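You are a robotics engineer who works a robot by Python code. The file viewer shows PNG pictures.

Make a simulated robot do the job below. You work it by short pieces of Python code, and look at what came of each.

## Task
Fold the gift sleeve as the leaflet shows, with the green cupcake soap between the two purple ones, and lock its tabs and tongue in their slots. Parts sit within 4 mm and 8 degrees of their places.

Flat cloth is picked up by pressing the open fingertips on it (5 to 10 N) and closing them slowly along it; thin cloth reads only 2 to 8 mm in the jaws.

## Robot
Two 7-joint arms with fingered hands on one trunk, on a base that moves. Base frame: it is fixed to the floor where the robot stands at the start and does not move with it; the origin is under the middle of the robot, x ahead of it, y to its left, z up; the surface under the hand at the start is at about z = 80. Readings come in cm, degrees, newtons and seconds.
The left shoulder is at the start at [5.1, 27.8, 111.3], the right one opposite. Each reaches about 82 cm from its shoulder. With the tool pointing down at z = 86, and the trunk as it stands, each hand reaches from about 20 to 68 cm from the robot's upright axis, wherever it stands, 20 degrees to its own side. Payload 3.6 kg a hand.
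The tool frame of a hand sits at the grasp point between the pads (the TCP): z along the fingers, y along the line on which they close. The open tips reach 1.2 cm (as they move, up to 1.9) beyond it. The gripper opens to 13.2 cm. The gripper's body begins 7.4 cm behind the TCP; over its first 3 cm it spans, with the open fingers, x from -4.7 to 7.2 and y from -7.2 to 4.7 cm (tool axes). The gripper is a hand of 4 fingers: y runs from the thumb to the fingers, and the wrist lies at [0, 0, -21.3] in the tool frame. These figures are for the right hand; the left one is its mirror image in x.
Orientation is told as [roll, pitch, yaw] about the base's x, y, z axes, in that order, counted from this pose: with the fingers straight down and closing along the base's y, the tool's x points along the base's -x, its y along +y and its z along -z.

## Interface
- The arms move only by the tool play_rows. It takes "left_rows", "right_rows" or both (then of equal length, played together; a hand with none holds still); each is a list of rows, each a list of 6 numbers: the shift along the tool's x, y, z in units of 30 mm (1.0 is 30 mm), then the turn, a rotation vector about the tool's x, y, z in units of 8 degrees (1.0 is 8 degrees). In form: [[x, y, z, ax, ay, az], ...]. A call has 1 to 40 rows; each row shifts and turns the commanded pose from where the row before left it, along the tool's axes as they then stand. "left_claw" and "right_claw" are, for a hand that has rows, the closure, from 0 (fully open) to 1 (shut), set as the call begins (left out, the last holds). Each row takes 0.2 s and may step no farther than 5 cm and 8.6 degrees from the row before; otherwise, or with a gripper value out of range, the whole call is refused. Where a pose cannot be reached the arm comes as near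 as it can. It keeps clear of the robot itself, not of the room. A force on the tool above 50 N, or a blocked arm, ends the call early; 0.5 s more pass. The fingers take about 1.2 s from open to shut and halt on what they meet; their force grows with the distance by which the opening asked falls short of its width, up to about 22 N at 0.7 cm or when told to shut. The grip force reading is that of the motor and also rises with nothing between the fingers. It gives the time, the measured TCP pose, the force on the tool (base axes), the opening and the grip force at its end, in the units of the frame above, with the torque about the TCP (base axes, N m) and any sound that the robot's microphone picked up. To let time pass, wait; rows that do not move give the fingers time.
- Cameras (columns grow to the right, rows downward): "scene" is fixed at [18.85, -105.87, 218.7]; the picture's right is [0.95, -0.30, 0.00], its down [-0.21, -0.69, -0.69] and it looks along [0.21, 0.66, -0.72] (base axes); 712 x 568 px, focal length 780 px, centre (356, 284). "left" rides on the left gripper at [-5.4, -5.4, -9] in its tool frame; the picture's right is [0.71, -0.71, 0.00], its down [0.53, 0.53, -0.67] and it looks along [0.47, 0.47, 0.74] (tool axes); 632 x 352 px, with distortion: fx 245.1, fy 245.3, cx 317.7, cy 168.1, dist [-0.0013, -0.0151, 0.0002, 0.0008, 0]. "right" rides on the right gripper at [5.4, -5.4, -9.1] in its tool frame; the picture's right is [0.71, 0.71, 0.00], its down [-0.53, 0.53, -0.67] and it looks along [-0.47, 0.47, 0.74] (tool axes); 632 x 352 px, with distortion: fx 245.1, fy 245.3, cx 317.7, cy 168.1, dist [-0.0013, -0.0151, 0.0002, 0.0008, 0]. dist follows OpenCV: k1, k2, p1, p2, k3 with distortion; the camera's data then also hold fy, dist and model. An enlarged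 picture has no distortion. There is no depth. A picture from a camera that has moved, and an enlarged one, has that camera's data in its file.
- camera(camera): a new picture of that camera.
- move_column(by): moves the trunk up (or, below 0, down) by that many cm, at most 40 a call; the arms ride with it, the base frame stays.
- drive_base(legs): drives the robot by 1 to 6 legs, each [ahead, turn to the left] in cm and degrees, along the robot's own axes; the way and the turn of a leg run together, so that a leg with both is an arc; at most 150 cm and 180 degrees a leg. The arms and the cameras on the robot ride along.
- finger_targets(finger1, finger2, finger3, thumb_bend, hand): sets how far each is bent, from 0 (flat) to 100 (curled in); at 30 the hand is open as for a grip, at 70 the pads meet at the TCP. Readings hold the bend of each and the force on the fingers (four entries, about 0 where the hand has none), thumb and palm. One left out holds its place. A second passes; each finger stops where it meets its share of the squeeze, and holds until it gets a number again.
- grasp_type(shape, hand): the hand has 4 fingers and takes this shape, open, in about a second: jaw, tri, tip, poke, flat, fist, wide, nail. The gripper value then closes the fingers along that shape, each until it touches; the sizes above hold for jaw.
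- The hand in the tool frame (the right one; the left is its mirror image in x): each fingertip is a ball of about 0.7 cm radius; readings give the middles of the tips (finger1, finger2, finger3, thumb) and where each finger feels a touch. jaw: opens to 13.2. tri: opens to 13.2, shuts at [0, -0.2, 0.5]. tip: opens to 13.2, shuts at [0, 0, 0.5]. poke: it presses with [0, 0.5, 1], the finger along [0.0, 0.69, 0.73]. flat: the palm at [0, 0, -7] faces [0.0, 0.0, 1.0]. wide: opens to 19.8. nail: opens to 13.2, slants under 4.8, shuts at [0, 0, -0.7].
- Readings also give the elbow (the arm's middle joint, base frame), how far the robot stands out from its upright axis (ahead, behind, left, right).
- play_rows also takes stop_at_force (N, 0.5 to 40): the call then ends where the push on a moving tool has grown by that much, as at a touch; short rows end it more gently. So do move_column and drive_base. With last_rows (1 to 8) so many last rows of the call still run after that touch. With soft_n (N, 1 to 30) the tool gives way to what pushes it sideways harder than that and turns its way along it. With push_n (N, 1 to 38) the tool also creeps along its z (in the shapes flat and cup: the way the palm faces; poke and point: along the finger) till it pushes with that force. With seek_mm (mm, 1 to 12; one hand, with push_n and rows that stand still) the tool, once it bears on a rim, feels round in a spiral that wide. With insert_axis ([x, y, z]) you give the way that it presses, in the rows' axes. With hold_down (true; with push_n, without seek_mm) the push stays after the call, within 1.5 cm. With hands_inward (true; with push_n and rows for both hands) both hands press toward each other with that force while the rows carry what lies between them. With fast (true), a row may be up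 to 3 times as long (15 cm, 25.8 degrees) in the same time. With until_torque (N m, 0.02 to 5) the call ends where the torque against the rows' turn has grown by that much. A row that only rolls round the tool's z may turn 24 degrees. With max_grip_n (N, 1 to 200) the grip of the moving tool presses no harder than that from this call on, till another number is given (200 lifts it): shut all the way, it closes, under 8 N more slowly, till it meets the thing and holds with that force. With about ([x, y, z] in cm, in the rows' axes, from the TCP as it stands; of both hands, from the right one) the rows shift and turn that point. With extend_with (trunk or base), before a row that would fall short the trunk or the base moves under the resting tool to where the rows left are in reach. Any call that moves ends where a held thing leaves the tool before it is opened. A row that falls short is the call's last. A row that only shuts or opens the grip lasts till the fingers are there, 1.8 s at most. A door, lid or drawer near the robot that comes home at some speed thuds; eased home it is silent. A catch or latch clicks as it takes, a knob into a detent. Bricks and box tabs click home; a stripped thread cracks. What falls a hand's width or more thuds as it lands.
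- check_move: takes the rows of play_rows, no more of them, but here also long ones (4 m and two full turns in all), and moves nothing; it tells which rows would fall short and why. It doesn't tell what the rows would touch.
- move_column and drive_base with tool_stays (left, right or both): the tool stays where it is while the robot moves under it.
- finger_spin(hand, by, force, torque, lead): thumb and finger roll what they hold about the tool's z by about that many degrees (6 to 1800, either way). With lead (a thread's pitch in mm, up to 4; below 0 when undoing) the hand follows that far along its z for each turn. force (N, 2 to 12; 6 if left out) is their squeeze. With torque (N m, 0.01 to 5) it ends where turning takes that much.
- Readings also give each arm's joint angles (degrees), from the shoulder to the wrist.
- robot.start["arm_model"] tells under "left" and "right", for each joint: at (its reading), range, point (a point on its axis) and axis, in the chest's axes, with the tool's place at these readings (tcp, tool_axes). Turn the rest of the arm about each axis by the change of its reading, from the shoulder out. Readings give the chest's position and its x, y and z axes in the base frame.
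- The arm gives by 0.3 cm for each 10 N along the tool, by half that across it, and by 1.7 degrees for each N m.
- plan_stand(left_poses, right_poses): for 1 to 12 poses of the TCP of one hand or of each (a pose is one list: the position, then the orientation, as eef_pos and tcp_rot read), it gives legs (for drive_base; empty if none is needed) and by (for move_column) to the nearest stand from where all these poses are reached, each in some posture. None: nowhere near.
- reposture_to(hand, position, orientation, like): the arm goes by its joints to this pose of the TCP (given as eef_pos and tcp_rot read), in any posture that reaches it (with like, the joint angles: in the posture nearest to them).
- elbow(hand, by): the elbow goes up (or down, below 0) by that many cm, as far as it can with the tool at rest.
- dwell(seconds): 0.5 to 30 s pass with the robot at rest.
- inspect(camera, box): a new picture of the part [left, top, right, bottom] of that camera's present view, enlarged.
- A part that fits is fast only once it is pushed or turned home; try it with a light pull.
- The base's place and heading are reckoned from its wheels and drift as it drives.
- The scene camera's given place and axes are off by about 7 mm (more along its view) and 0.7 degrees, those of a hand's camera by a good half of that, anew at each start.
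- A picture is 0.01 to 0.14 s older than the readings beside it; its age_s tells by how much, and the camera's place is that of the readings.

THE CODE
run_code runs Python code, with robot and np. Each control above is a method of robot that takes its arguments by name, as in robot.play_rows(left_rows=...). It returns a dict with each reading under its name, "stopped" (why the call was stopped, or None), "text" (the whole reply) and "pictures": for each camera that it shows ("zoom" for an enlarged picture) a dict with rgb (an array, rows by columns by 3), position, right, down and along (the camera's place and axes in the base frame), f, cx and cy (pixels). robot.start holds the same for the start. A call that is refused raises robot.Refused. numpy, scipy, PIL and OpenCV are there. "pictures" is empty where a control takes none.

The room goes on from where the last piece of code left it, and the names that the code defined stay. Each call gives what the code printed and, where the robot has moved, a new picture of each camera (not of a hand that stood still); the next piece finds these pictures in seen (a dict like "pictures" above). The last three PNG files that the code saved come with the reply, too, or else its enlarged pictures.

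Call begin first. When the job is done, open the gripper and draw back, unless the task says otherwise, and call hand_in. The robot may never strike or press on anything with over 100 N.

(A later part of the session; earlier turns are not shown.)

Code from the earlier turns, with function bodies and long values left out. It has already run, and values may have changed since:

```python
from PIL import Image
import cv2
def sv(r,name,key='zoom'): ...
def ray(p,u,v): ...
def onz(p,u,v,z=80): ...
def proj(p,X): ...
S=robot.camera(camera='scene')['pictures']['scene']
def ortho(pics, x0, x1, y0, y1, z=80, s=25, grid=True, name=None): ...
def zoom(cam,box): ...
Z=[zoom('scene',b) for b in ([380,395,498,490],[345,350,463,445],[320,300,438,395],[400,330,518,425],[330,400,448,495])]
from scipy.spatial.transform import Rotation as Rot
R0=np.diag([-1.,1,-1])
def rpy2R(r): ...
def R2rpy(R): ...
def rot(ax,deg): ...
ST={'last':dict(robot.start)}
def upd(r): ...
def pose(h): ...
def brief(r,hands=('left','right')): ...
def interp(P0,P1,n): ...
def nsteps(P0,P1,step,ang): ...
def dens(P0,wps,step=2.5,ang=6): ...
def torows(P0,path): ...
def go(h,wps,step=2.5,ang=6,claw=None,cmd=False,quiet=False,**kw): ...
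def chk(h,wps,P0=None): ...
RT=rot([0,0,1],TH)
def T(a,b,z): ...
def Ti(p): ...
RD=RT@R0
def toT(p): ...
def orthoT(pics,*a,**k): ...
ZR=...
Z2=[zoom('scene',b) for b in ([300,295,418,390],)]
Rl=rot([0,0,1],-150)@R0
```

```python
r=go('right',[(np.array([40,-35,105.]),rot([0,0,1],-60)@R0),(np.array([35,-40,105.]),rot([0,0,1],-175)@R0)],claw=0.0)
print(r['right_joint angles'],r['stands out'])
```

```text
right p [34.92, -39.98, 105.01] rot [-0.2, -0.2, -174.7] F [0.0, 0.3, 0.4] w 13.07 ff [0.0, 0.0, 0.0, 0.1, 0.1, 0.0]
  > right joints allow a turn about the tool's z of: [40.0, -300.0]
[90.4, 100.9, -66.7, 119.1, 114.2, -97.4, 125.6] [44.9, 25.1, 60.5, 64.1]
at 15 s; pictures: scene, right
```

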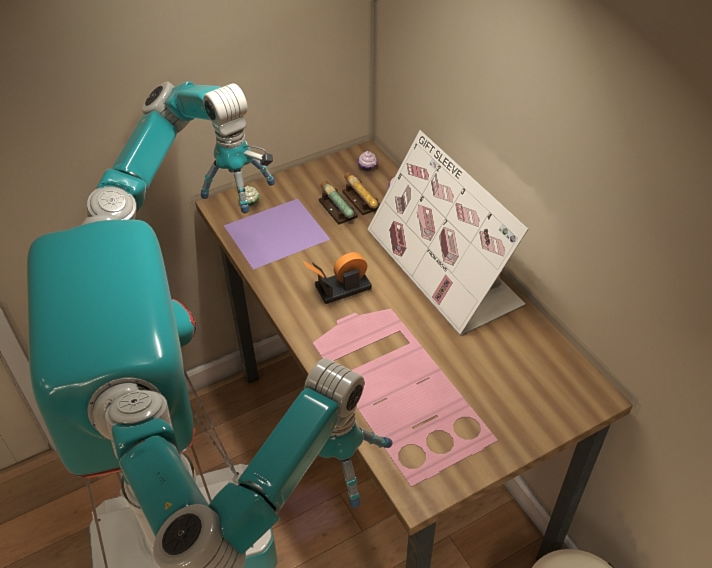

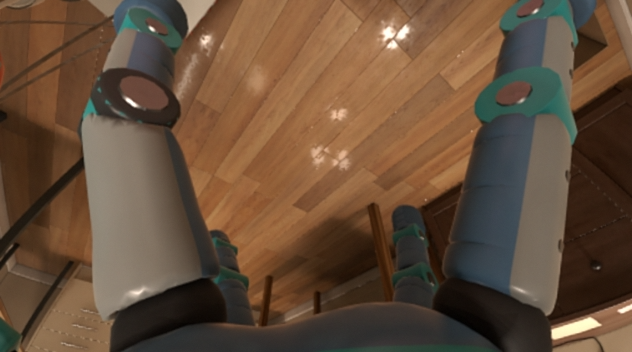

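```python
ortho([seen['right']],-150,80,-250,60,z=0,s=3,grid=25,name='a.png')
AM=robot.start['arm_model']
def fk_chest(h,q,pts=False):
    m=AM[h]; R=np.eye(3); t=np.zeros(3); P=[]
    for i in range(7):
        Ri=rot(m['axis'][i],q[i]-m['at'][i]); c=np.array(m['point'][i])
        P.append(R@c+t)
        t=t+R@(c-Ri@c); R=R@Ri
    p=R@np.array(m['tcp'])+t; Rt=R@np.array(m['tool_axes']).T
    return (p,Rt,np.array(P)) if pts else (p,Rt)
def chest():
    L=ST['last']; return np.array(L['chest position']),np.array(L['chest axes']).T
def fk(h,q,C=None):
    c,Rc=C or chest(); p,R,P=fk_chest(h,q,True); return c+Rc@p,Rc@R,c+P@Rc.T
for h in('left','right'):
    p,R,P=fk(h,ST['last'][h+'_joint angles']); print(p,R2rpy(R),pose(h)[0],P[3],ST['last'][h+'_elbow'])
from scipy.optimize import least_squares
def ik(h,p,R,q0,C=None,w=0.002,mar=3):
    rg=np.array(AM[h]['range']); q0=np.clip(q0,rg[:,0]+mar+.1,rg[:,1]-mar-.1)
    def f(q):
        pp,RR,_=fk(h,q,C); return np.r_[pp-p,Rot.from_matrix(R.T@RR).as_rotvec()*30,w*(q-q0)]
    s=least_squares(f,q0,bounds=(rg[:,0]+mar,rg[:,1]-mar),max_nfev=60)
    return s.x,np.linalg.norm(s.fun[:6])
def RH(roll,pitch=0,yaw=0):
    # hand pointing along +a; roll 0: thumb below, finger2 above; roll>0 = anticlockwise seen from the robot; pitch>0 = pointing down
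    B=np.array([[0,0,1],[1,0,0],[0,1,0]],float) # cols: x=+b, y=up, z=+a
    return RT@rot([0,0,1],yaw)@rot([0,1,0],pitch)@rot([1,0,0],-roll)@B
print(np.linalg.det(RH(0)))
for (ra,rb,cz) in ((-10,-22,110),(-10,-22,100),(-18,-22,105),(-18,-15,105)):
    C=(T(ra+1,rb,cz),RT@np.array(robot.start['chest axes']).T@rot([0,0,1],0))
    print('stand',ra,rb,cz)
    for h,b,q0 in (('right',-44,[10,10,-20,100,0,0,0]),('right',-25,[10,10,-20,100,0,0,0]),('left',-10,[10,10,-20,100,0,0,0]),('left',-30,[10,10,-20,100,0,0,0])):
        for roll in(0,):
            q,e=ik(h,T(34.5,b,80.5),RH(roll),np.array(q0,float),C); print(h,b,roll,q.round(),round(e,2),Ti(fk(h,q,C)[2][3]))
```

```text
[ 32.47  30.08 110.07] [-0.04  0.01  0.03] [ 32.51  30.04 109.96] [ 21.86  53.37 117.82] [22.11, 53.36, 117.86]
[ 34.82 -40.02 105.18] [  -0.23   -0.09 -174.66] [ 34.92 -39.98 105.01] [ 11.64 -56.69 121.55] [11.87, -56.71, 121.85]
1.0
stand -10 -22 110
right -44 0 [-19. -10. -10. 116.  -7.  -6.  -4.] 0.0 [-15.74 -44.37  80.47]
right -25 0 [  1.  -3. -48.  98. -85. -48.  78.] 0.0 [ -6.11 -46.51  78.97]
left -10 0 [-11.  -2. -33. 109. -83. -28.  73.] 0.0 [-12.29   3.63  79.26]
left -30 0 [ 15. -14. -58.  76. -85. -64.  85.] 0.0 [ 0.3  -4.1  81.32]
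stand -10 -22 100
right -44 0 [-15.  -9. -13. 133. -13. -27.  -0.] 0.0 [-13.74 -44.58  69.95]
right -25 0 [-11. -20. -41. 113. -75. -34.  45.] 0.0 [-11.19 -37.79  71.61]
left -10 0 [-18. -20. -28. 125. -43. -23.  14.] 0.0 [-14.14  -5.87  71.99]
left -30 0 [ 11. -20. -53.  92. -82. -59.  63.] 0.0 [-1.94 -6.84 72.  ]
stand -18 -22 105
right -44 0 [ -3. -10.  -5. 113. -11. -18.  -0.] 0.0 [-15.05 -44.55  74.26]
right -25 0 [  7. -15. -31.  95. -78. -35.  62.] 0.0 [-10.7  -40.56  75.56]
left -10 0 [ -3. -20. -15. 106. -50. -16.  27.] 0.0 [-14.93  -5.11  75.86]
left -30 0 [ 26. -18. -45.  73. -79. -57.  79.] 0.0 [-3.1  -6.15 78.63]
stand -18 -15 105
right -44 0 [ -2.   3.  -1. 114.  -2. -19.   5.] 0.0 [-14.94 -44.66  73.76]
right -25 0 [ -2. -20. -18. 104. -60. -18.  38.] 0.0 [-14.56 -31.77  75.92]
left -10 0 [  2. -20. -25.  97. -77. -26.  56.] 0.0 [-13.     1.47  76.09]
left -30 0 [ 50. -20. -65.  52. -56. -75.  95.] 0.01 [ 4.22 -2.9  85.34]
at 15 s; pictures: a.png
```

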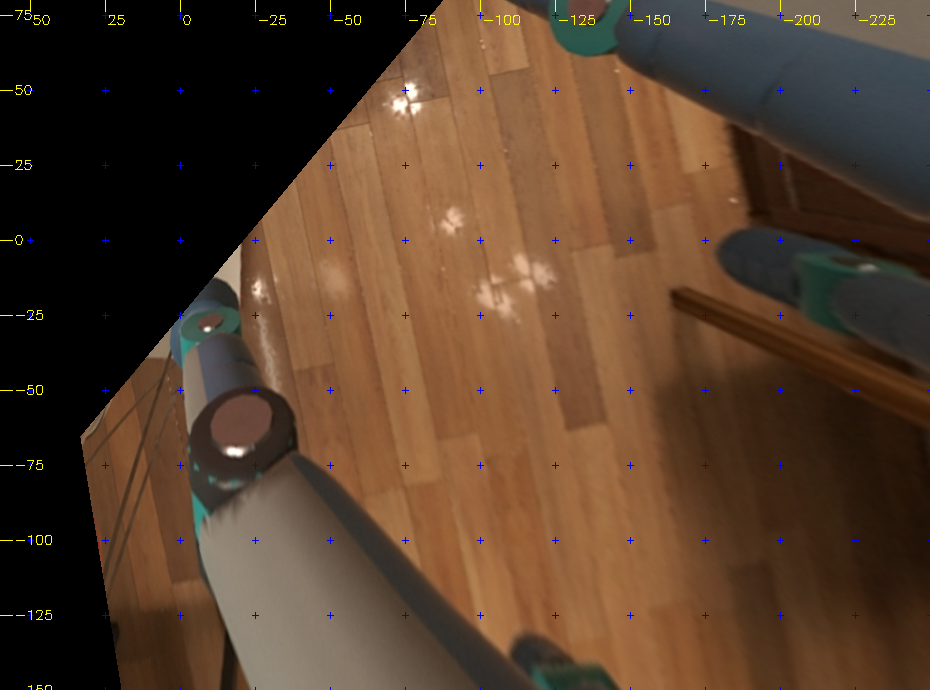

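```python
r=go('right',[(np.array([38,-28,108.]),rot([0,0,1],-80)@R0),(np.array([38,-20,108.]),R0)])
def drive(legs,**k):
    r=upd(robot.drive_base(legs=legs,**k)); print(r['stopped'],r['robot x, y, heading'],r['stands out']); return r
r=drive([[0,-108.3],[23.3,0],[0,120.9]]); brief(r)
```

```text
right p [38.03, -20.15, 108.04] rot [0.1, 0.1, -0.4] F [0.4, 0.2, -0.1] w 13.07 ff [0.1, 0.0, 0.0, 0.0, 0.0, 0.1]
  > right joints allow a turn about the tool's z of: [200.0, -160.0]
None [-6.59, -24.88, 12.0] [47.9, 25.0, 60.5, 52.7]
left p [18.9, 11.62, 109.86] rot [0.1, 0.0, 12.4] F [0.5, 0.1, -1.1] w 13.2 ff [0.1, 0.0, 0.1, 0.1, 0.0, 0.1]
right p [34.8, -36.32, 108.12] rot [0.2, 0.2, 12.1] F [-0.4, 0.6, -0.3] w 13.07 ff [0.0, 0.0, 0.0, 0.0, 0.1, 0.0]
at 34 s; pictures: scene, right, left
```

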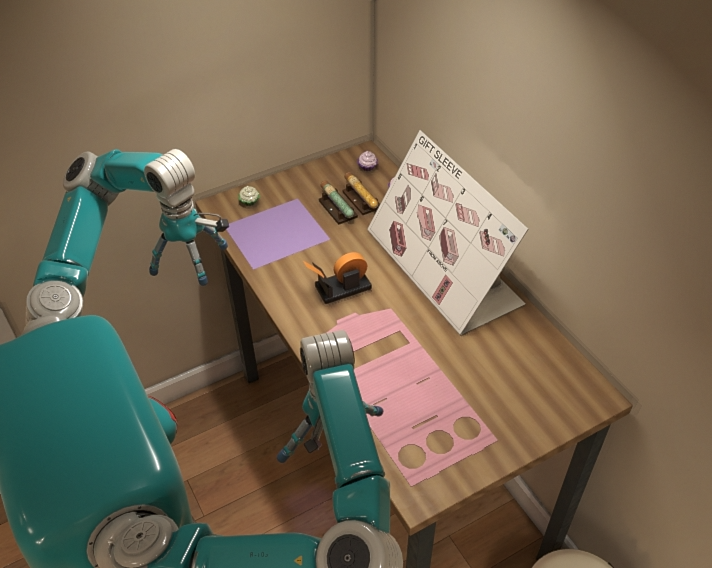

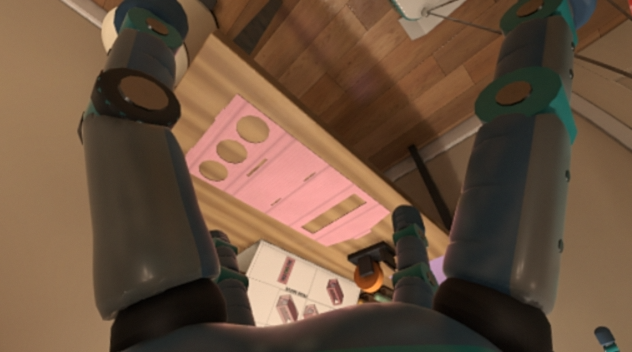

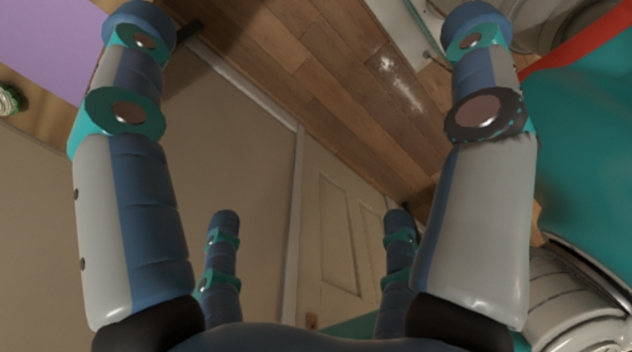

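```python
def RDy(yaw): return rot([0,0,1],yaw)@RD
def tiles(cam,n=2):
    out=[]
    for box in ([0,0,316,176],[316,0,632,176],[158,0,474,176],[158,150,474,326]):
        out.append(zoom(cam,box))
    return out
VIEWS=[]
def grab(h,boxes=([150,0,490,190],[150,130,490,320])):
    P=pose(h)
    for b in boxes: VIEWS.append((h,P,zoom(h,b)))
upd(robot.grasp_type(shape='wide',hand='right'))
for (a,b,z,yaw) in ((42,-40,98,0),(50,-42,92,30),(42,-15,100,-90),(50,-25,91,-130),(54,-22,99,-170),(45,-25,91,-45)):
    r=go('right',[(T(a,b,z),RDy(yaw))],quiet=True); r=upd(robot.dwell(seconds=0.5)); print(Ti(pose('right')[0]),r['right_tcp_rot']); grab('right')
r=go('right',[(T(28,-48,105),RDy(-45))])
def sheet(ims,name,cols=3,w=500):
    ims=[cv2.resize(i,(w,int(i.shape[0]*w/i.shape[1])),interpolation=cv2.INTER_AREA) for i in ims]
    h=max(i.shape[0] for i in ims); rows=(len(ims)+cols-1)//cols
    o=np.zeros((rows*h,cols*w,3),np.uint8)
    for k,i in enumerate(ims): o[k//cols*h:k//cols*h+i.shape[0],k%cols*w:k%cols*w+w]=i
    Image.fromarray(o).save(name)
sheet([v[2]['rgb'] for v in VIEWS],'a.png',4,380)
```

```text
[ 42.03 -40.01  97.82] [-0.3, 0.2, 12.1]
[ 50.1  -42.03  92.1 ] [-0.2, -0.2, 42.7]
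[ 43.08 -18.29  99.12] [0.1, 0.0, -61.7]
[ 45.68 -21.02  95.97] [-0.2, 0.1, -83.0]
[ 45.63 -21.13  95.96] [-0.3, 0.1, -83.0]
[ 45.04 -24.85  91.01] [0.2, 0.1, -33.0]
right p [37.84, -40.86, 105.08] rot [0.2, -0.2, -32.7] F [0.8, 0.3, 0.1] w 19.61 ff [0.0, 0.0, 0.1, 0.1, 0.0, 0.0]
  > right joints allow a turn about the tool's z of: [150.0, -190.0]
at 53 s; pictures: scene, right, a.png
```

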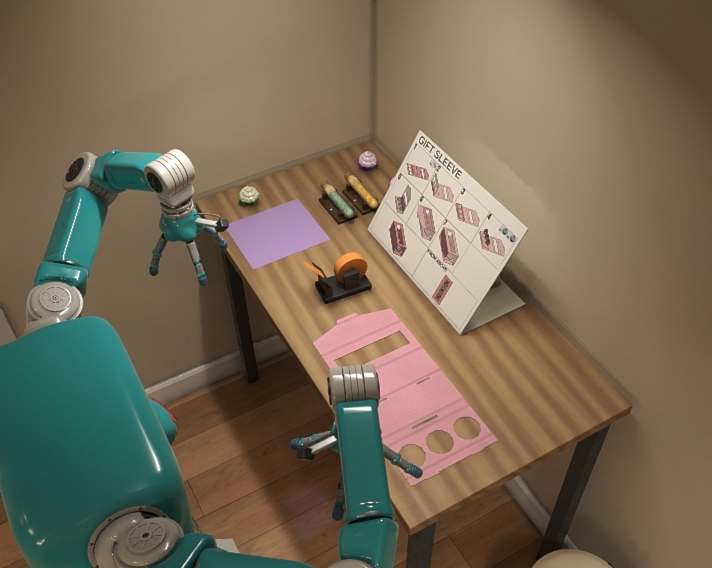

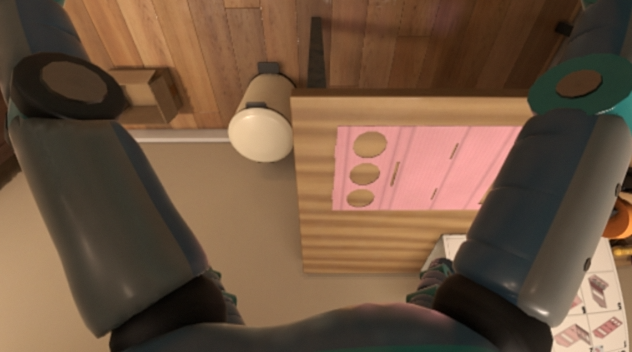

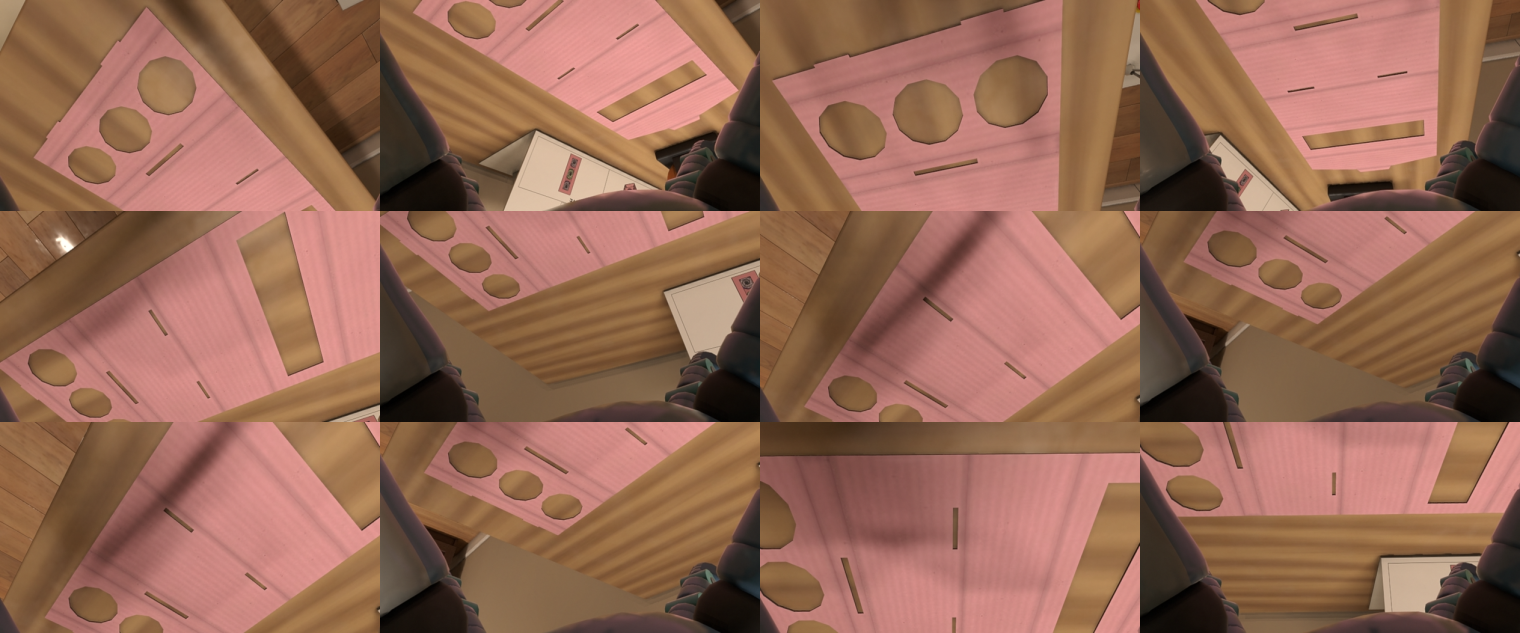

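```python
upd(robot.grasp_type(shape='wide',hand='left'))
n0=len(VIEWS)
for (a,b,z,yaw) in ((42,-25,104,-60),(44,-32,97,-90),(48,-12,93,-135),(44,-12,100,-170),(53,-25,97,0),(50,-25,92,-30)):
    r=go('left',[(T(a,b,z),RDy(yaw))],quiet=True); r=upd(robot.dwell(seconds=0.5)); print(Ti(pose('left')[0]),r['left_tcp_rot'],r['left_joint angles']); grab('left')
r=go('left',[(T(40,-5,104),RDy(-45))])
sheet([v[2]['rgb'] for v in VIEWS[n0:]],'a.png',4,380)
for b in ([380,395,498,490],[345,350,463,445],[305,300,423,395],[400,330,518,425],[330,400,448,495]): VIEWS.append(('scene',None,zoom('scene',b)))
```

```text
[ 41.9  -24.95 104.39] [0.0, -0.1, -47.5] [110.3, 11.8, -69.7, 40.5, -81.2, 101.6, -97.1]
[ 42.45 -27.22 102.16] [-0.2, -0.2, -57.1] [110.4, 4.8, -70.5, 29.9, -82.4, 99.9, -110.7]
[ 47.41 -13.78  93.84] [-0.2, 0.2, -115.0] [95.7, 24.0, -72.9, 49.6, -86.9, 93.3, -172.4]
[ 47.24 -13.74  93.98] [-0.2, 0.0, -115.4] [93.8, 23.7, -68.1, 50.2, -91.3, 95.5, -172.5]
[ 49.19 -17.85  95.02] [0.0, 0.2, -66.0] [101.9, 4.2, -69.1, 12.5, -91.2, 94.8, -139.8]
[ 49.24 -18.29  94.92] [0.0, 0.1, -63.5] [102.5, 2.6, -69.1, 9.8, -91.2, 94.7, -138.4]
left p [40.1, 3.71, 103.84] rot [0.4, -0.3, -32.4] F [-0.3, 0.2, -0.2] w 19.56 ff [0.0, 0.0, 0.0, 0.1, 0.0, 0.1]
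  > left joints allow a turn about the tool's z of: [90.0, -260.0]
at 70 s; pictures: scene, left, a.png
```

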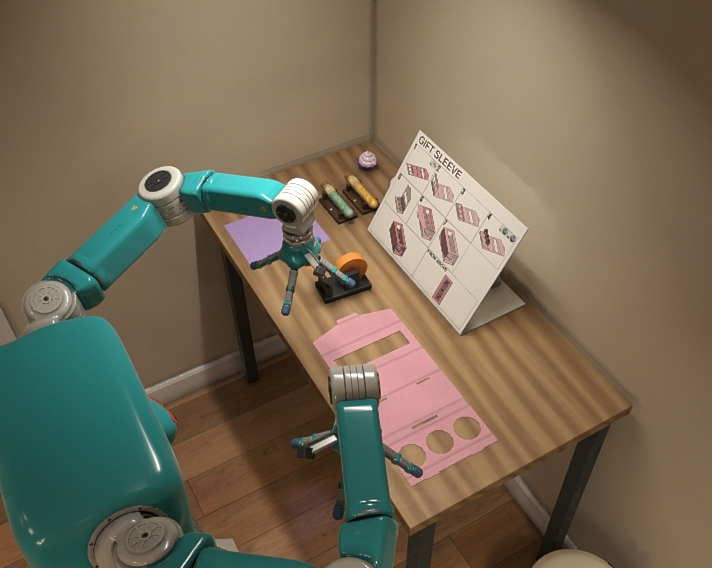

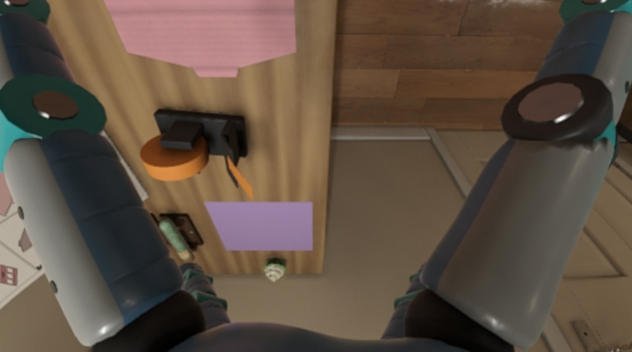

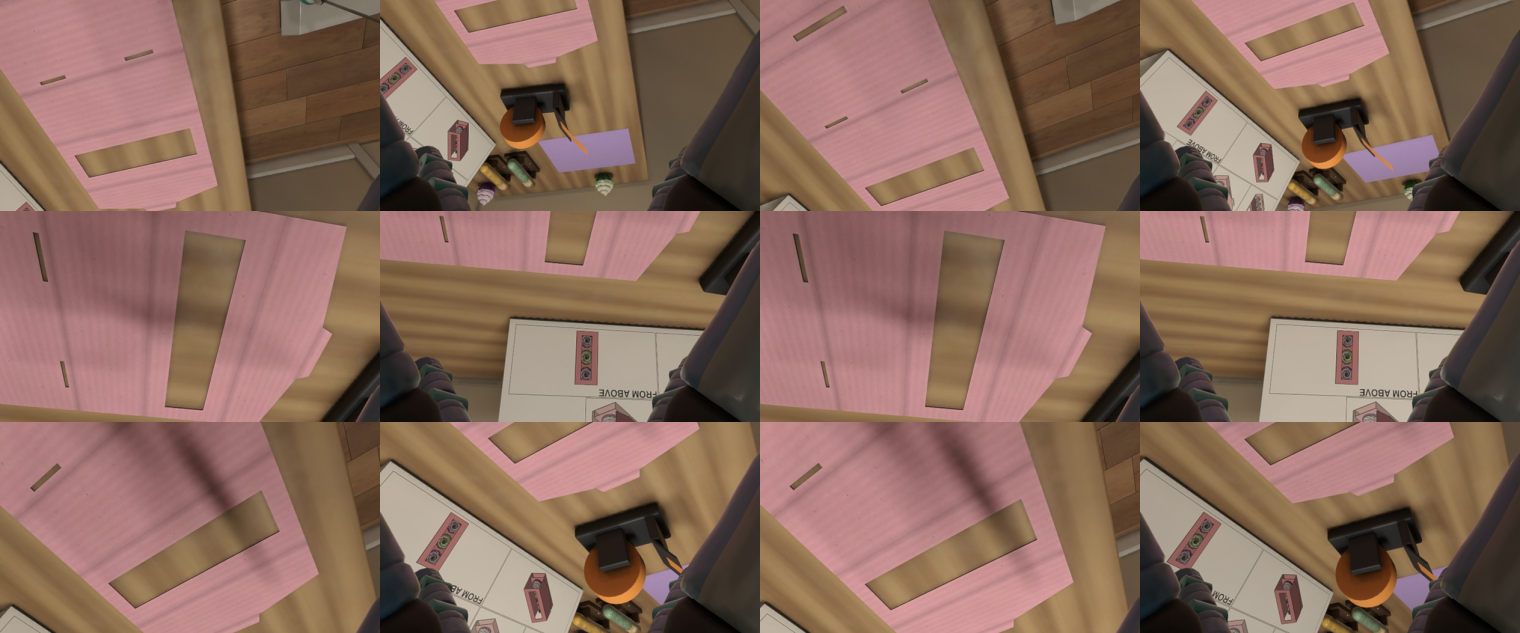

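```python
from scipy.ndimage import map_coordinates, gaussian_filter
DIM=dict(W=10.68,uend=21.27,tab=0.22,ts=5.55,tl=1.43,hu=15.6,hs=6.85,hr=2.83,s0=0.6,s1=0.96,sl=1.69,g0=9.66,g1=10.22,gl=3.15,w0=-14.1,w1=-9.7,wl=8.85,fc=-21.05,fm=-23.05,ft=-24.3,m0=3.0,m1=2.5)
def outline(D):
    d=type('D',(),D); polys=[]
    # each polygon is listed so that the card lies to the left of its way in (s,u)
    o=[(-d.W,d.fc),(-d.m0,d.fm),(-d.m1,d.ft),(d.m1,d.ft),(d.m0,d.fm),(d.W,d.fc),(d.W,d.uend)]
    for c in(d.ts,-d.ts): o+=[(c+d.tl,d.uend),(c+d.tl,d.uend+d.tab),(c-d.tl,d.uend+d.tab),(c-d.tl,d.uend)]
    o+=[(-d.W,d.uend)]; polys.append(o)
    def rect(s0,s1,u0,u1): return [(s0,u0),(s0,u1),(s1,u1),(s1,u0)]
    polys+=[rect(c-d.sl,c+d.sl,d.s0,d.s1) for c in(d.ts,-d.ts)]+[rect(-d.gl,d.gl,d.g0,d.g1),rect(-d.wl,d.wl,d.w0,d.w1)]
    for c in(-d.hs,0,d.hs):
        an=-np.radians(15+30*np.arange(12)); R=d.hr/np.cos(np.radians(15)); polys.append(list(zip(c+R*np.cos(an),d.hu+R*np.sin(an))))
    return [np.array(p) for p in polys]
def segs(D): return np.array([(p[i],p[(i+1)%len(p)]) for p in outline(D) for i in range(len(p))])
sg=segs(DIM); SI=[];STt=[]
for i,(A,B) in enumerate(sg):
    L=np.linalg.norm(B-A)
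    if L<0.3: continue
    n=max(1,int(L/0.5))
    for t in (np.arange(n)+0.5)/n: SI.append(i);STt.append(0.08+0.84*t)
SI=np.array(SI);STt=np.array(STt)
def flatpts(D,bp):
    sg=segs(D); A,B=sg[SI,0],sg[SI,1]; P=A+(B-A)*STt[:,None]; t=(B-A)/np.linalg.norm(B-A,axis=1)[:,None]; n=np.c_[-t[:,1],t[:,0]]
    return b2w(P,bp),b2w(P+0.02*t,bp),b2w(P+0.02*n,bp)
def b2w(P,bp,z=0):
    P=np.atleast_2d(P); X=np.c_[P[:,0],-P[:,1],np.zeros(len(P))+z]@rot([0,0,1],bp[3]).T+np.array(bp[:3]); return X@RT.T
CAL={'left':np.zeros(6),'right':np.zeros(6),'scene':np.zeros(6)}
def cor(p,c):
    if isinstance(c,str): c=CAL[c]
    A=np.array([p['right'],p['down'],p['along']]).T; A2=A@Rot.from_rotvec(np.radians(c[3:6])).as_matrix()
    q=dict(p); q['position']=np.array(p['position'])+A@c[:3]; q['right'],q['down'],q['along']=A2.T; return q
def findedges(p,X,Xt,Xn,rng,sig=1.0):
    if '_B' not in p: 
        im=p['rgb'].astype(np.float32); p['_B']=gaussian_filter(im[...,2],sig); p['_R']=gaussian_filter(im[...,0],sig); p['_G']=gaussian_filter(im[...,1],sig)
    uv=proj(p,X); t=proj(p,Xt)-uv; t/=np.linalg.norm(t,axis=1)[:,None]; n=np.c_[-t[:,1],t[:,0]]
    n*=np.sign(np.sum(n*(proj(p,Xn)-uv),1))[:,None]
    h,w=p['rgb'].shape[:2]; ds=np.arange(-rng-3,rng+3.01,0.25)
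    Q=uv[:,None]+n[:,None]*ds[None,:,None]
    sm=lambda k: map_coordinates(p[k],[Q[...,1]-0.5,Q[...,0]-0.5],order=1,mode='nearest')
    B,R,G=sm('_B'),sm('_R'),sm('_G')
    g=B[:,16:-8]-B[:,8:-16]
    pink=((R[:,24:]>1.25*G[:,24:])&(B[:,24:]>0.85*G[:,24:])&(R[:,24:]>90))
    g=g*pink; k=g.argmax(1); i=np.arange(len(k))
    ok=(g[i,k]>10)&(k>0)&(k<g.shape[1]-1)&(uv[:,0]>8)&(uv[:,0]<w-8)&(uv[:,1]>8)&(uv[:,1]<h-8)&(((X-p['position'])@p['along'])>2)
    return ok,uv+n*ds[12:-12][k][:,None],n
def drawpoly(im,p,polys,col=(0,255,255),closed=True):
    for P in polys:
        if (((P-p['position'])@p['along'])<1).any(): continue
        cv2.polylines(im,[np.round((proj(p,P)-0.5)*16).astype(np.int32)],closed,col,1,cv2.LINE_AA,4)
for h,P,p in VIEWS[:1]+VIEWS[5:6]+VIEWS[12:13]+VIEWS[16:17]: pass
orthoT([VIEWS[0][2],VIEWS[1][2],VIEWS[4][2]],34,68,-54,2,z=80.5,s=24,name='a.png');
orthoT([VIEWS[16][2],VIEWS[12][2],VIEWS[14][2]],34,68,-54,2,z=80.5,s=24,name='b.png');
```

```text
at 70 s; pictures: a.png, b.png
```

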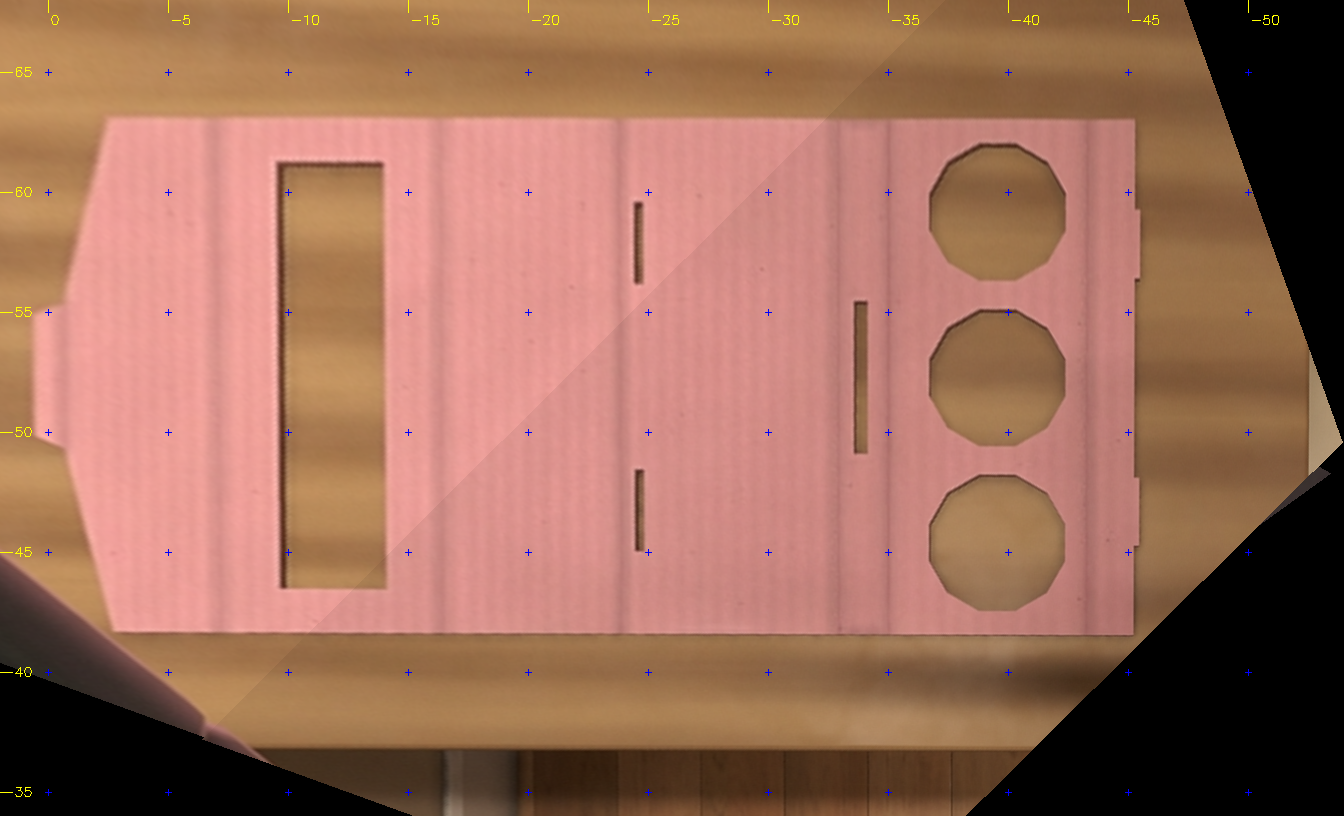

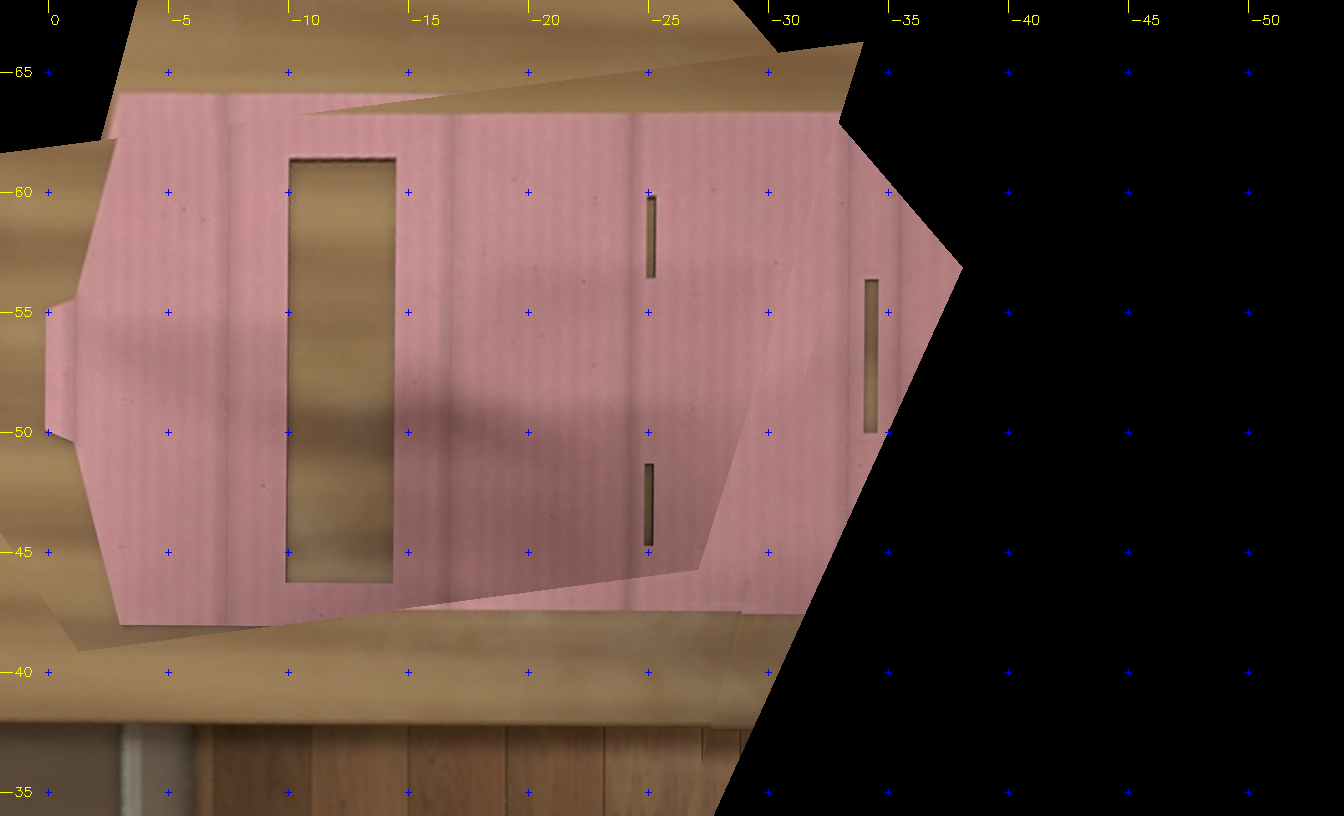

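```python
BP=np.array([52.4,-23.8,80.5,0.])
def fitview(p,X3,c0,rngs=(25,14,7,4),prior=(1.0,1.0)):
    c=c0.copy(); X,Xt,Xn=X3; out=None
    for rng in rngs:
        q=cor(p,c); ok,e,n=findedges(q,X,Xt,Xn,rng)
        for k in('_B','_R','_G'): p[k]=q[k]
        if ok.sum()<20: return None
        f=lambda c: np.r_[np.sum((proj(cor(p,c),X[ok])-e[ok])*n[ok],1),(c-c0)[:3]/prior[0],(c-c0)[3:]/prior[1]]
        s=least_squares(f,c,loss='cauchy',f_scale=rng/4); c=s.x
    res=s.fun[:-6]; idx=np.where(ok)[0][abs(res)<2]
    return c,idx,e[idx],n[idx],np.std(res[abs(res)<2]),ok.sum()
X3=flatpts(DIM,BP); OBS=[]
for i,(h,P,p) in enumerate(VIEWS):
    if h=='scene': o=fitview(p,flatpts(DIM,np.array([54.5,-23.65,80,0])),np.zeros(6),rngs=(10,6,4))
    else: o=fitview(p,X3,np.zeros(6))
    if o is None: print(i,h,None); continue
    print(i,h,o[0],len(o[1]),o[5],round(o[4],2))
    if len(o[1])>0.6*o[5]: OBS.append((i,o))
```

```text
0 right [-0.02  0.15  0.26  0.15  0.07 -0.15] 278 278 0.22
1 right [-0.04  0.13  0.24  0.13  0.07 -0.08] 349 349 0.29
2 right [-0.04  0.37  0.12  0.49  0.3   0.03] 233 233 0.27
3 right [-0.02  0.34  0.03  0.46  0.24  0.04] 336 336 0.33
4 right [-0.66 -0.19  0.42 -0.64  0.6   0.28] 342 342 0.42
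5 right [-0.57  0.31  0.33  0.16  0.58  0.17] 267 267 0.26
6 right [-0.85  0.17  0.47 -0.31  0.73  0.47] 238 238 0.45
7 right [-0.68  0.5   0.35  0.3   0.54  0.26] 255 255 0.24
8 right [-0.85  0.16  0.46 -0.34  0.72  0.47] 238 238 0.43
9 right [-0.69  0.5   0.34  0.29  0.54  0.26] 255 255 0.25
10 right [-0.34  0.11  0.31 -0.02  0.11 -0.06] 207 207 0.37
11 right [-0.41  0.19  0.42 -0.02  0.2   0.21] 225 225 0.27
12 left [ 0.86  0.04  0.25  0.13  0.16 -0.14] 230 230 0.32
13 left [ 0.44 -0.09 -0.04 -0.07  0.72  0.1 ] 126 126 0.26
14 left [ 0.89 -0.21  0.39 -0.08  0.01 -0.28] 251 251 0.35
15 left [ 0.55 -0.11  0.09  0.01  0.47  0.11] 185 185 0.23
16 left [-0.07 -0.42  0.01 -0.57  0.91  0.11] 198 198 0.55
17 left [-0.21 -0.19  0.19 -0.19  1.12  0.1 ] 127 127 0.36
18 left [-0.04 -0.51  0.05 -0.65  0.86  0.06] 198 198 0.53
19 left [-0.17 -0.29  0.22 -0.28  1.05  0.05] 129 129 0.34
20 left [ 0.58 -0.12  0.14 -0.15  0.49 -0.16] 187 192 0.48
21 left [ 0.32 -0.15  0.04 -0.19  0.85  0.06] 100 100 0.27
22 left [ 0.55 -0.08  0.08 -0.01  0.46 -0.11] 182 188 0.43
23 left [ 0.22 -0.13  0.03 -0.09  0.93  0.12] 103 103 0.25
24 scene [ 0.23 -0.67 -0.41 -0.19 -0.06  0.19] 194 194 0.26
25 scene [-0.09 -1.22 -0.11 -0.4   0.04  0.12] 137 137 0.25
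26 scene [ 0.38 -1.28 -0.71 -0.4  -0.12  0.18] 158 158 0.43
27 scene [-0.15 -1.54 -0.28 -0.49  0.06  0.15] 124 124 0.16
28 scene [-0.06 -0.21 -0.39 -0.04  0.04  0.17] 95 95 0.27
at 70 s; pictures: none, as the robot has not moved
```

```python
keys=list(DIM); D0=np.array([DIM[k] for k in keys]); BP0=BP.copy()
use=[(i,o) for i,o in OBS if i not in(8,9,18,19,22,23)]
grp=sorted({i//2 for i,o in use if VIEWS[i][0]!='scene'})
def unpack(x):
    return x[:4],{'right':x[4:10],'left':x[10:16],'scene':x[16:22]},dict(zip(keys,x[22:22+len(keys)])),x[22+len(keys):].reshape(-1,6)
def fb(x):
    bp,cal,D,pv=unpack(x); X=flatpts(D,bp)[0]; out=[]
    for i,o in use:
        h,P,p=VIEWS[i]; c=cal[h]+(pv[grp.index(i//2)] if h!='scene' else 0)
        out.append(np.sum((proj(cor(p,c),X[o[1]])-o[2])*o[3],1)/1.0)
    sg=np.array([.4,.4,.5,.4,.4,.4])
    return np.concatenate(out+[cal['right']/sg,cal['left']/sg,cal['scene']/(sg*2),(x[22:22+len(keys)]-D0)/0.3,(pv/np.array([.04,.04,.04,.1,.1,.1])).ravel()])
x0=np.r_[BP,np.zeros(18),D0,np.zeros(6*len(grp))]
s=least_squares(fb,x0,loss='soft_l1'); bp,cal,D,pv=unpack(s.x)
print(bp,cal,{k:round(v,2) for k,v in D.items()},np.std(s.fun)); print(pv)
cov=np.linalg.inv(s.jac.T@s.jac); print(np.sqrt(np.diag(cov))[:24])
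BP=bp.copy(); CAL.update({k:v.copy() for k,v in cal.items()}); DIM=dict(D)
# crease profile
o=orthoT([cor(VIEWS[i][2],'scene') for i in range(24,29)],BP[0]-11,BP[0]+11,BP[1]-23,BP[1]+26,z=BP[2],s=30,name='a.png')
prof=o[8*30//10+5:45].astype(float).mean((0,2)); us=np.arange(len(prof))/30-26
from scipy.signal import find_peaks
hp=gaussian_filter(prof,12)-gaussian_filter(prof,2); pk=find_peaks(hp,height=1.5)[0]; print([(round(us[k],2),round(hp[k],1)) for k in pk])
```

```text
[ 52.67 -23.56  80.39  -0.37] {'right': array([-0.14,  0.38,  0.6 ,  0.25,  0.15,  0.4 ]), 'left': array([ 0.27,  0.08,  0.57, -0.09,  0.55,  0.42]), 'scene': array([-0.52, -0.42, -0.73, -0.23, -0.29,  0.65])} {'W': np.float64(10.6), 'uend': np.float64(21.27), 'tab': np.float64(0.22), 'ts': np.float64(5.5), 'tl': np.float64(1.43), 'hu': np.float64(15.62), 'hs': np.float64(6.8), 'hr': np.float64(2.82), 's0': np.float64(0.6), 's1': np.float64(0.99), 'sl': np.float64(1.69), 'g0': np.float64(9.69), 'g1': np.float64(10.25), 'gl': np.float64(3.15), 'w0': np.float64(-14.17), 'w1': np.float64(-9.71), 'wl': np.float64(8.8), 'fc': np.float64(-21.08), 'fm': np.float64(-23.06), 'ft': np.float64(-24.28), 'm0': np.float64(3.01), 'm1': np.float64(2.49)} 0.2210445602794554
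[[ 0.01  0.    0.05  0.01  0.   -0.02]
 [-0.01 -0.02 -0.1   0.01 -0.01 -0.01]
 [ 0.05 -0.01  0.03  0.01  0.06 -0.03]
 [-0.01  0.01 -0.01  0.01 -0.04  0.04]
 [-0.04  0.02 -0.01 -0.01 -0.    0.03]
 [-0.    0.01 -0.01 -0.04 -0.05  0.01]
 [-0.   -0.01  0.06  0.01 -0.01  0.04]
 [-0.02 -0.03 -0.16  0.07  0.03 -0.01]
 [ 0.03  0.03  0.02 -0.04  0.05 -0.02]]
[0.04 0.1  0.43 0.21 0.08 0.29 0.32 0.05 0.15 0.17 0.07 0.28 0.32 0.07 0.16 0.17 0.38 0.31 0.51 0.04 0.15 0.16 0.03 0.11]
[(np.float64(-24.9), np.float64(35.7)), (np.float64(-21.4), np.float64(19.8)), (np.float64(-20.07), np.float64(2.5)), (np.float64(-18.5), np.float64(1.8)), (np.float64(-17.77), np.float64(1.7)), (np.float64(-16.6), np.float64(8.5)), (np.float64(-15.3), np.float64(2.1)), (np.float64(-14.6), np.float64(1.6)), (np.float64(-13.8), np.float64(2.3)), (np.float64(-12.27), np.float64(1.5)), (np.float64(-11.47), np.float64(2.1)), (np.float64(-10.73), np.float64(2.8)), (np.float64(-10.03), np.float64(2.4)), (np.float64(-9.27), np.float64(2.2)), (np.float64(-7.3), np.float64(7.4)), (np.float64(-6.07), np.float64(2.7)), (np.float64(-5.37), np.float64(2.6)), (np.float64(-4.5), np.float64(2.0)), (np.float64(-3.77), np.float64(2.6)), (np.float64(-3.03), np.float64(2.3)), (np.float64(-2.23), np.float64(2.5)), (np.float64(-1.5), np.float64(1.6)), (np.float64(0.07), np.float64(10.1)), (np.float64(1.77), np.float64(2.2)), (np.float64(2.57), np.float64(1.9)), (np.float64(3.33), np.float64(1.9)), (np.float64(4.07), np.float64(1.8)), (np.float64(4.87), np.float64(2.0)), (np.float64(7.17), np.float64(1.7)), (np.float64(9.07), np.float64(8.1)), (np.float64(11.2), np.float64(11.1)), (np.float64(12.67), np.float64(1.6)), (np.float64(13.3), np.float64(1.7)), (np.float64(14.1), np.float64(2.3)), (np.float64(15.63), np.float64(1.6)),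 (np.float64(16.2), np.float64(1.9)), (np.float64(17.17), np.float64(2.0)), (np.float64(17.97), np.float64(2.7)), (np.float64(19.4), np.float64(10.0)), (np.float64(21.43), np.float64(45.2)), (np.float64(22.67), np.float64(22.4))]
at 70 s; pictures: a.png
```

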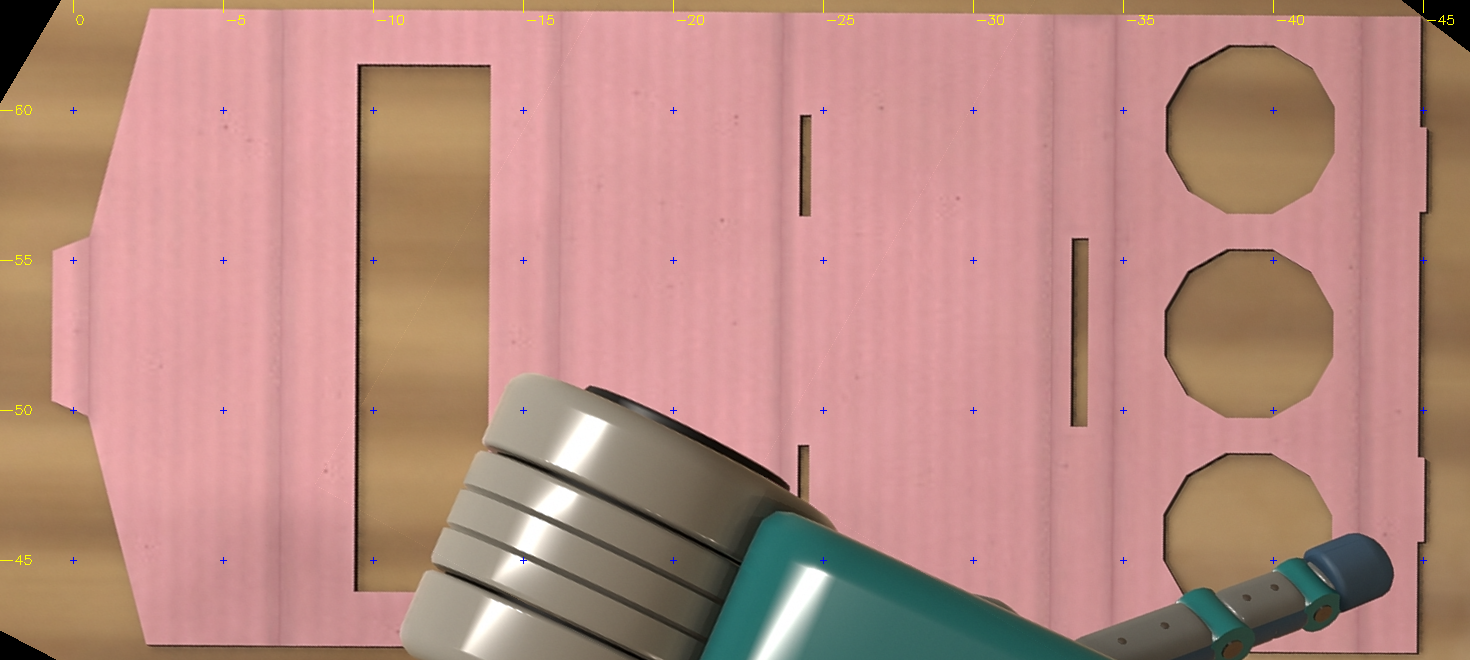

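```python
_go=go
def go(h,wps,quiet=False,**k):
    r=_go(h,wps,quiet=True,**k); p,R=pose(h); W=wps[-1]
    e=Ti(p-np.array(W[0])); ea=np.degrees(Rot.from_matrix(R@W[1].T).as_rotvec())
    if not quiet or np.linalg.norm(e)>0.5 or np.linalg.norm(ea)>2:
        print(h,'at',Ti(p),'err',e,Ti(ea),'F',Ti(r[h+'_contact_force']).round(1),'w',r[h+'_grip_width'],'ff',r[h+'_finger forces'])
    extra(r); return r
def extra(r):
    for l in r['text'].split('\n'):
        k=l.split(':')[0]
        if not(k.startswith('left_') or k.startswith('right_') or 'joints allow' in k or k in('time','trunk travel left (down, up)','robot x, y, heading','stands out','chest position','chest axes')): print('  >',l)
def tips(h):
    p,R=pose(h); return Ti(p+np.array(ST['last'][h+'_fingertips'])@R.T)
upd(robot.grasp_type(shape='jaw',hand='right'))
r=go('left',[(T(32,5,104),RDy(-45))])
chk('right',[(T(45,-30,95),RDy(-45)),(T(51,-23.6,84),RDy(-45)),(T(51,-23.6,81),RDy(-45)),(T(42.8,-23.6,81),RDy(-45))])
r=go('right',[(T(45,-30,95),RDy(-45)),(T(51,-23.6,84),RDy(-45))],claw=0.3)
print(tips('right'))
```

```text
left at [ 31.76   5.01 104.  ] err [-0.24  0.01  0.  ] [-0.14 -0.    0.2 ] F [ 1.3  0.6 -0.7] w 19.56 ff [0.1, 0.0, 0.0, 0.1, 0.1, 0.0]
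right hand would fall short: row 5, 6, 7 (row 5: the arm is stretched; short by 5.2 cm and 0.0 degrees; another posture of the arm reaches the last pose; with extend_with the robot looks for a place from which the rows are in reach)
right fingertips at the last pose, as now bent (base frame): [[40.6, -10.0, 80.5], [50.7, -7.7, 80.5], [53.0, -17.8, 80.5], [43.0, -20.0, 80.5]]
right at [ 48.69 -25.76  88.23] err [-2.31 -2.16  4.23] [ 0.   -0.28  0.6 ] F [-0.1 -0.4  0.2] w 8.98 ff [0.0, 0.0, 0.0, 0.0, 0.0, 0.0]
  > right hand out of reach, approached as far as the arm can: row 15 (row 15: the arm is stretched; short by 0.5 cm and 0.0 degrees)
[[ 44.95 -22.07  87.7 ]
 [ 52.26 -21.96  87.77]
 [ 52.5  -29.46  87.77]
 [ 44.97 -29.58  87.72]]
at 76 s; pictures: scene, right, left
```

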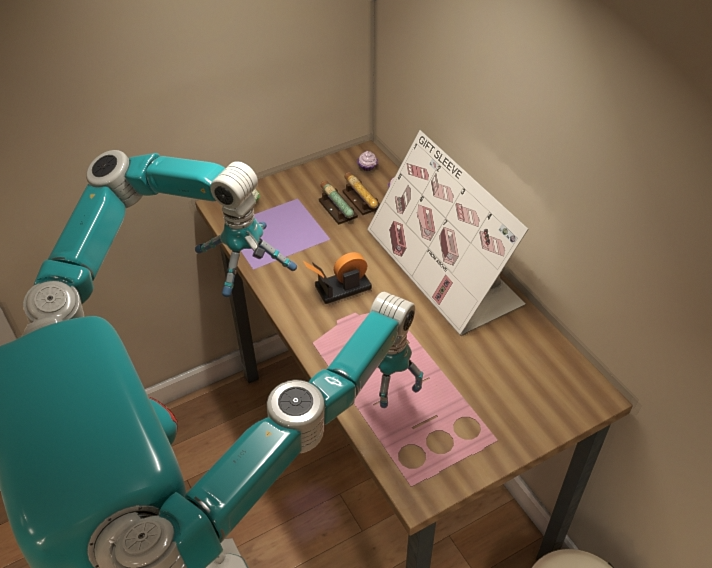

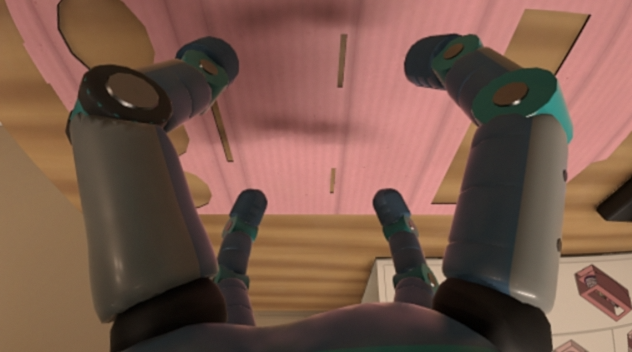

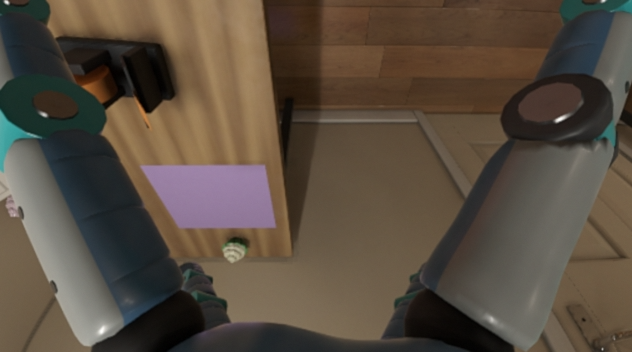

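```python
drive([[6,0]])
r=go('right',[(T(50,-24,87),RDy(-45)),(T(50,-24,83),RDy(-45))])
grab('right'); 
r=go('right',[(T(50,-24,80.8),RDy(-45))],step=0.15,stop_at_force=2.5)
print(tips('right'))
```

```text
None [-0.47, -23.69, 12.4] [66.0, 25.9, 56.5, 35.6]
right at [ 50.   -24.22  82.94] err [ 0.   -0.22 -0.06] [-0.14 -0.14  0.1 ] F [-0.7 -0.   0.2] w 8.98 ff [0.1, 0.0, 0.0, 0.1, 0.1, 0.1]
STOPPED: stopped in row 13 (right hand): the force on the tool changed by as much as was asked; the commanded pose now lies on the row's line, as far along as the tool got
right p [54.12, -12.59, 81.52] rot [0.0, -0.1, -32.5] F [-0.4, -0.7, 1.5] w 8.98 ff [1.2, 0.5, 0.0, 0.1, 0.0, 0.0]
  > right joints allow a turn about the tool's z of: [160.0, -170.0]
  > stopped in row 13 (right hand): the force on the tool changed by as much as was asked; the commanded pose now lies on the row's line, as far along as the tool got
right at [ 50.15 -23.92  81.52] err [0.15 0.08 0.72] [-0.07 -0.07  0.1 ] F [-0.5 -0.6  1.5] w 8.98 ff [1.2, 0.5, 0.0, 0.1, 0.0, 0.0]
  > stopped in row 13 (right hand): the force on the tool changed by as much as was asked; the commanded pose now lies on the row's line, as far along as the tool got
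[[ 46.45 -20.2   81.  ]
 [ 53.76 -20.16  81.04]
 [ 53.94 -27.66  81.05]
 [ 46.41 -27.71  81.03]]
at 83 s; pictures: scene, right, left, 110_zoom.png, 111_zoom.png
```

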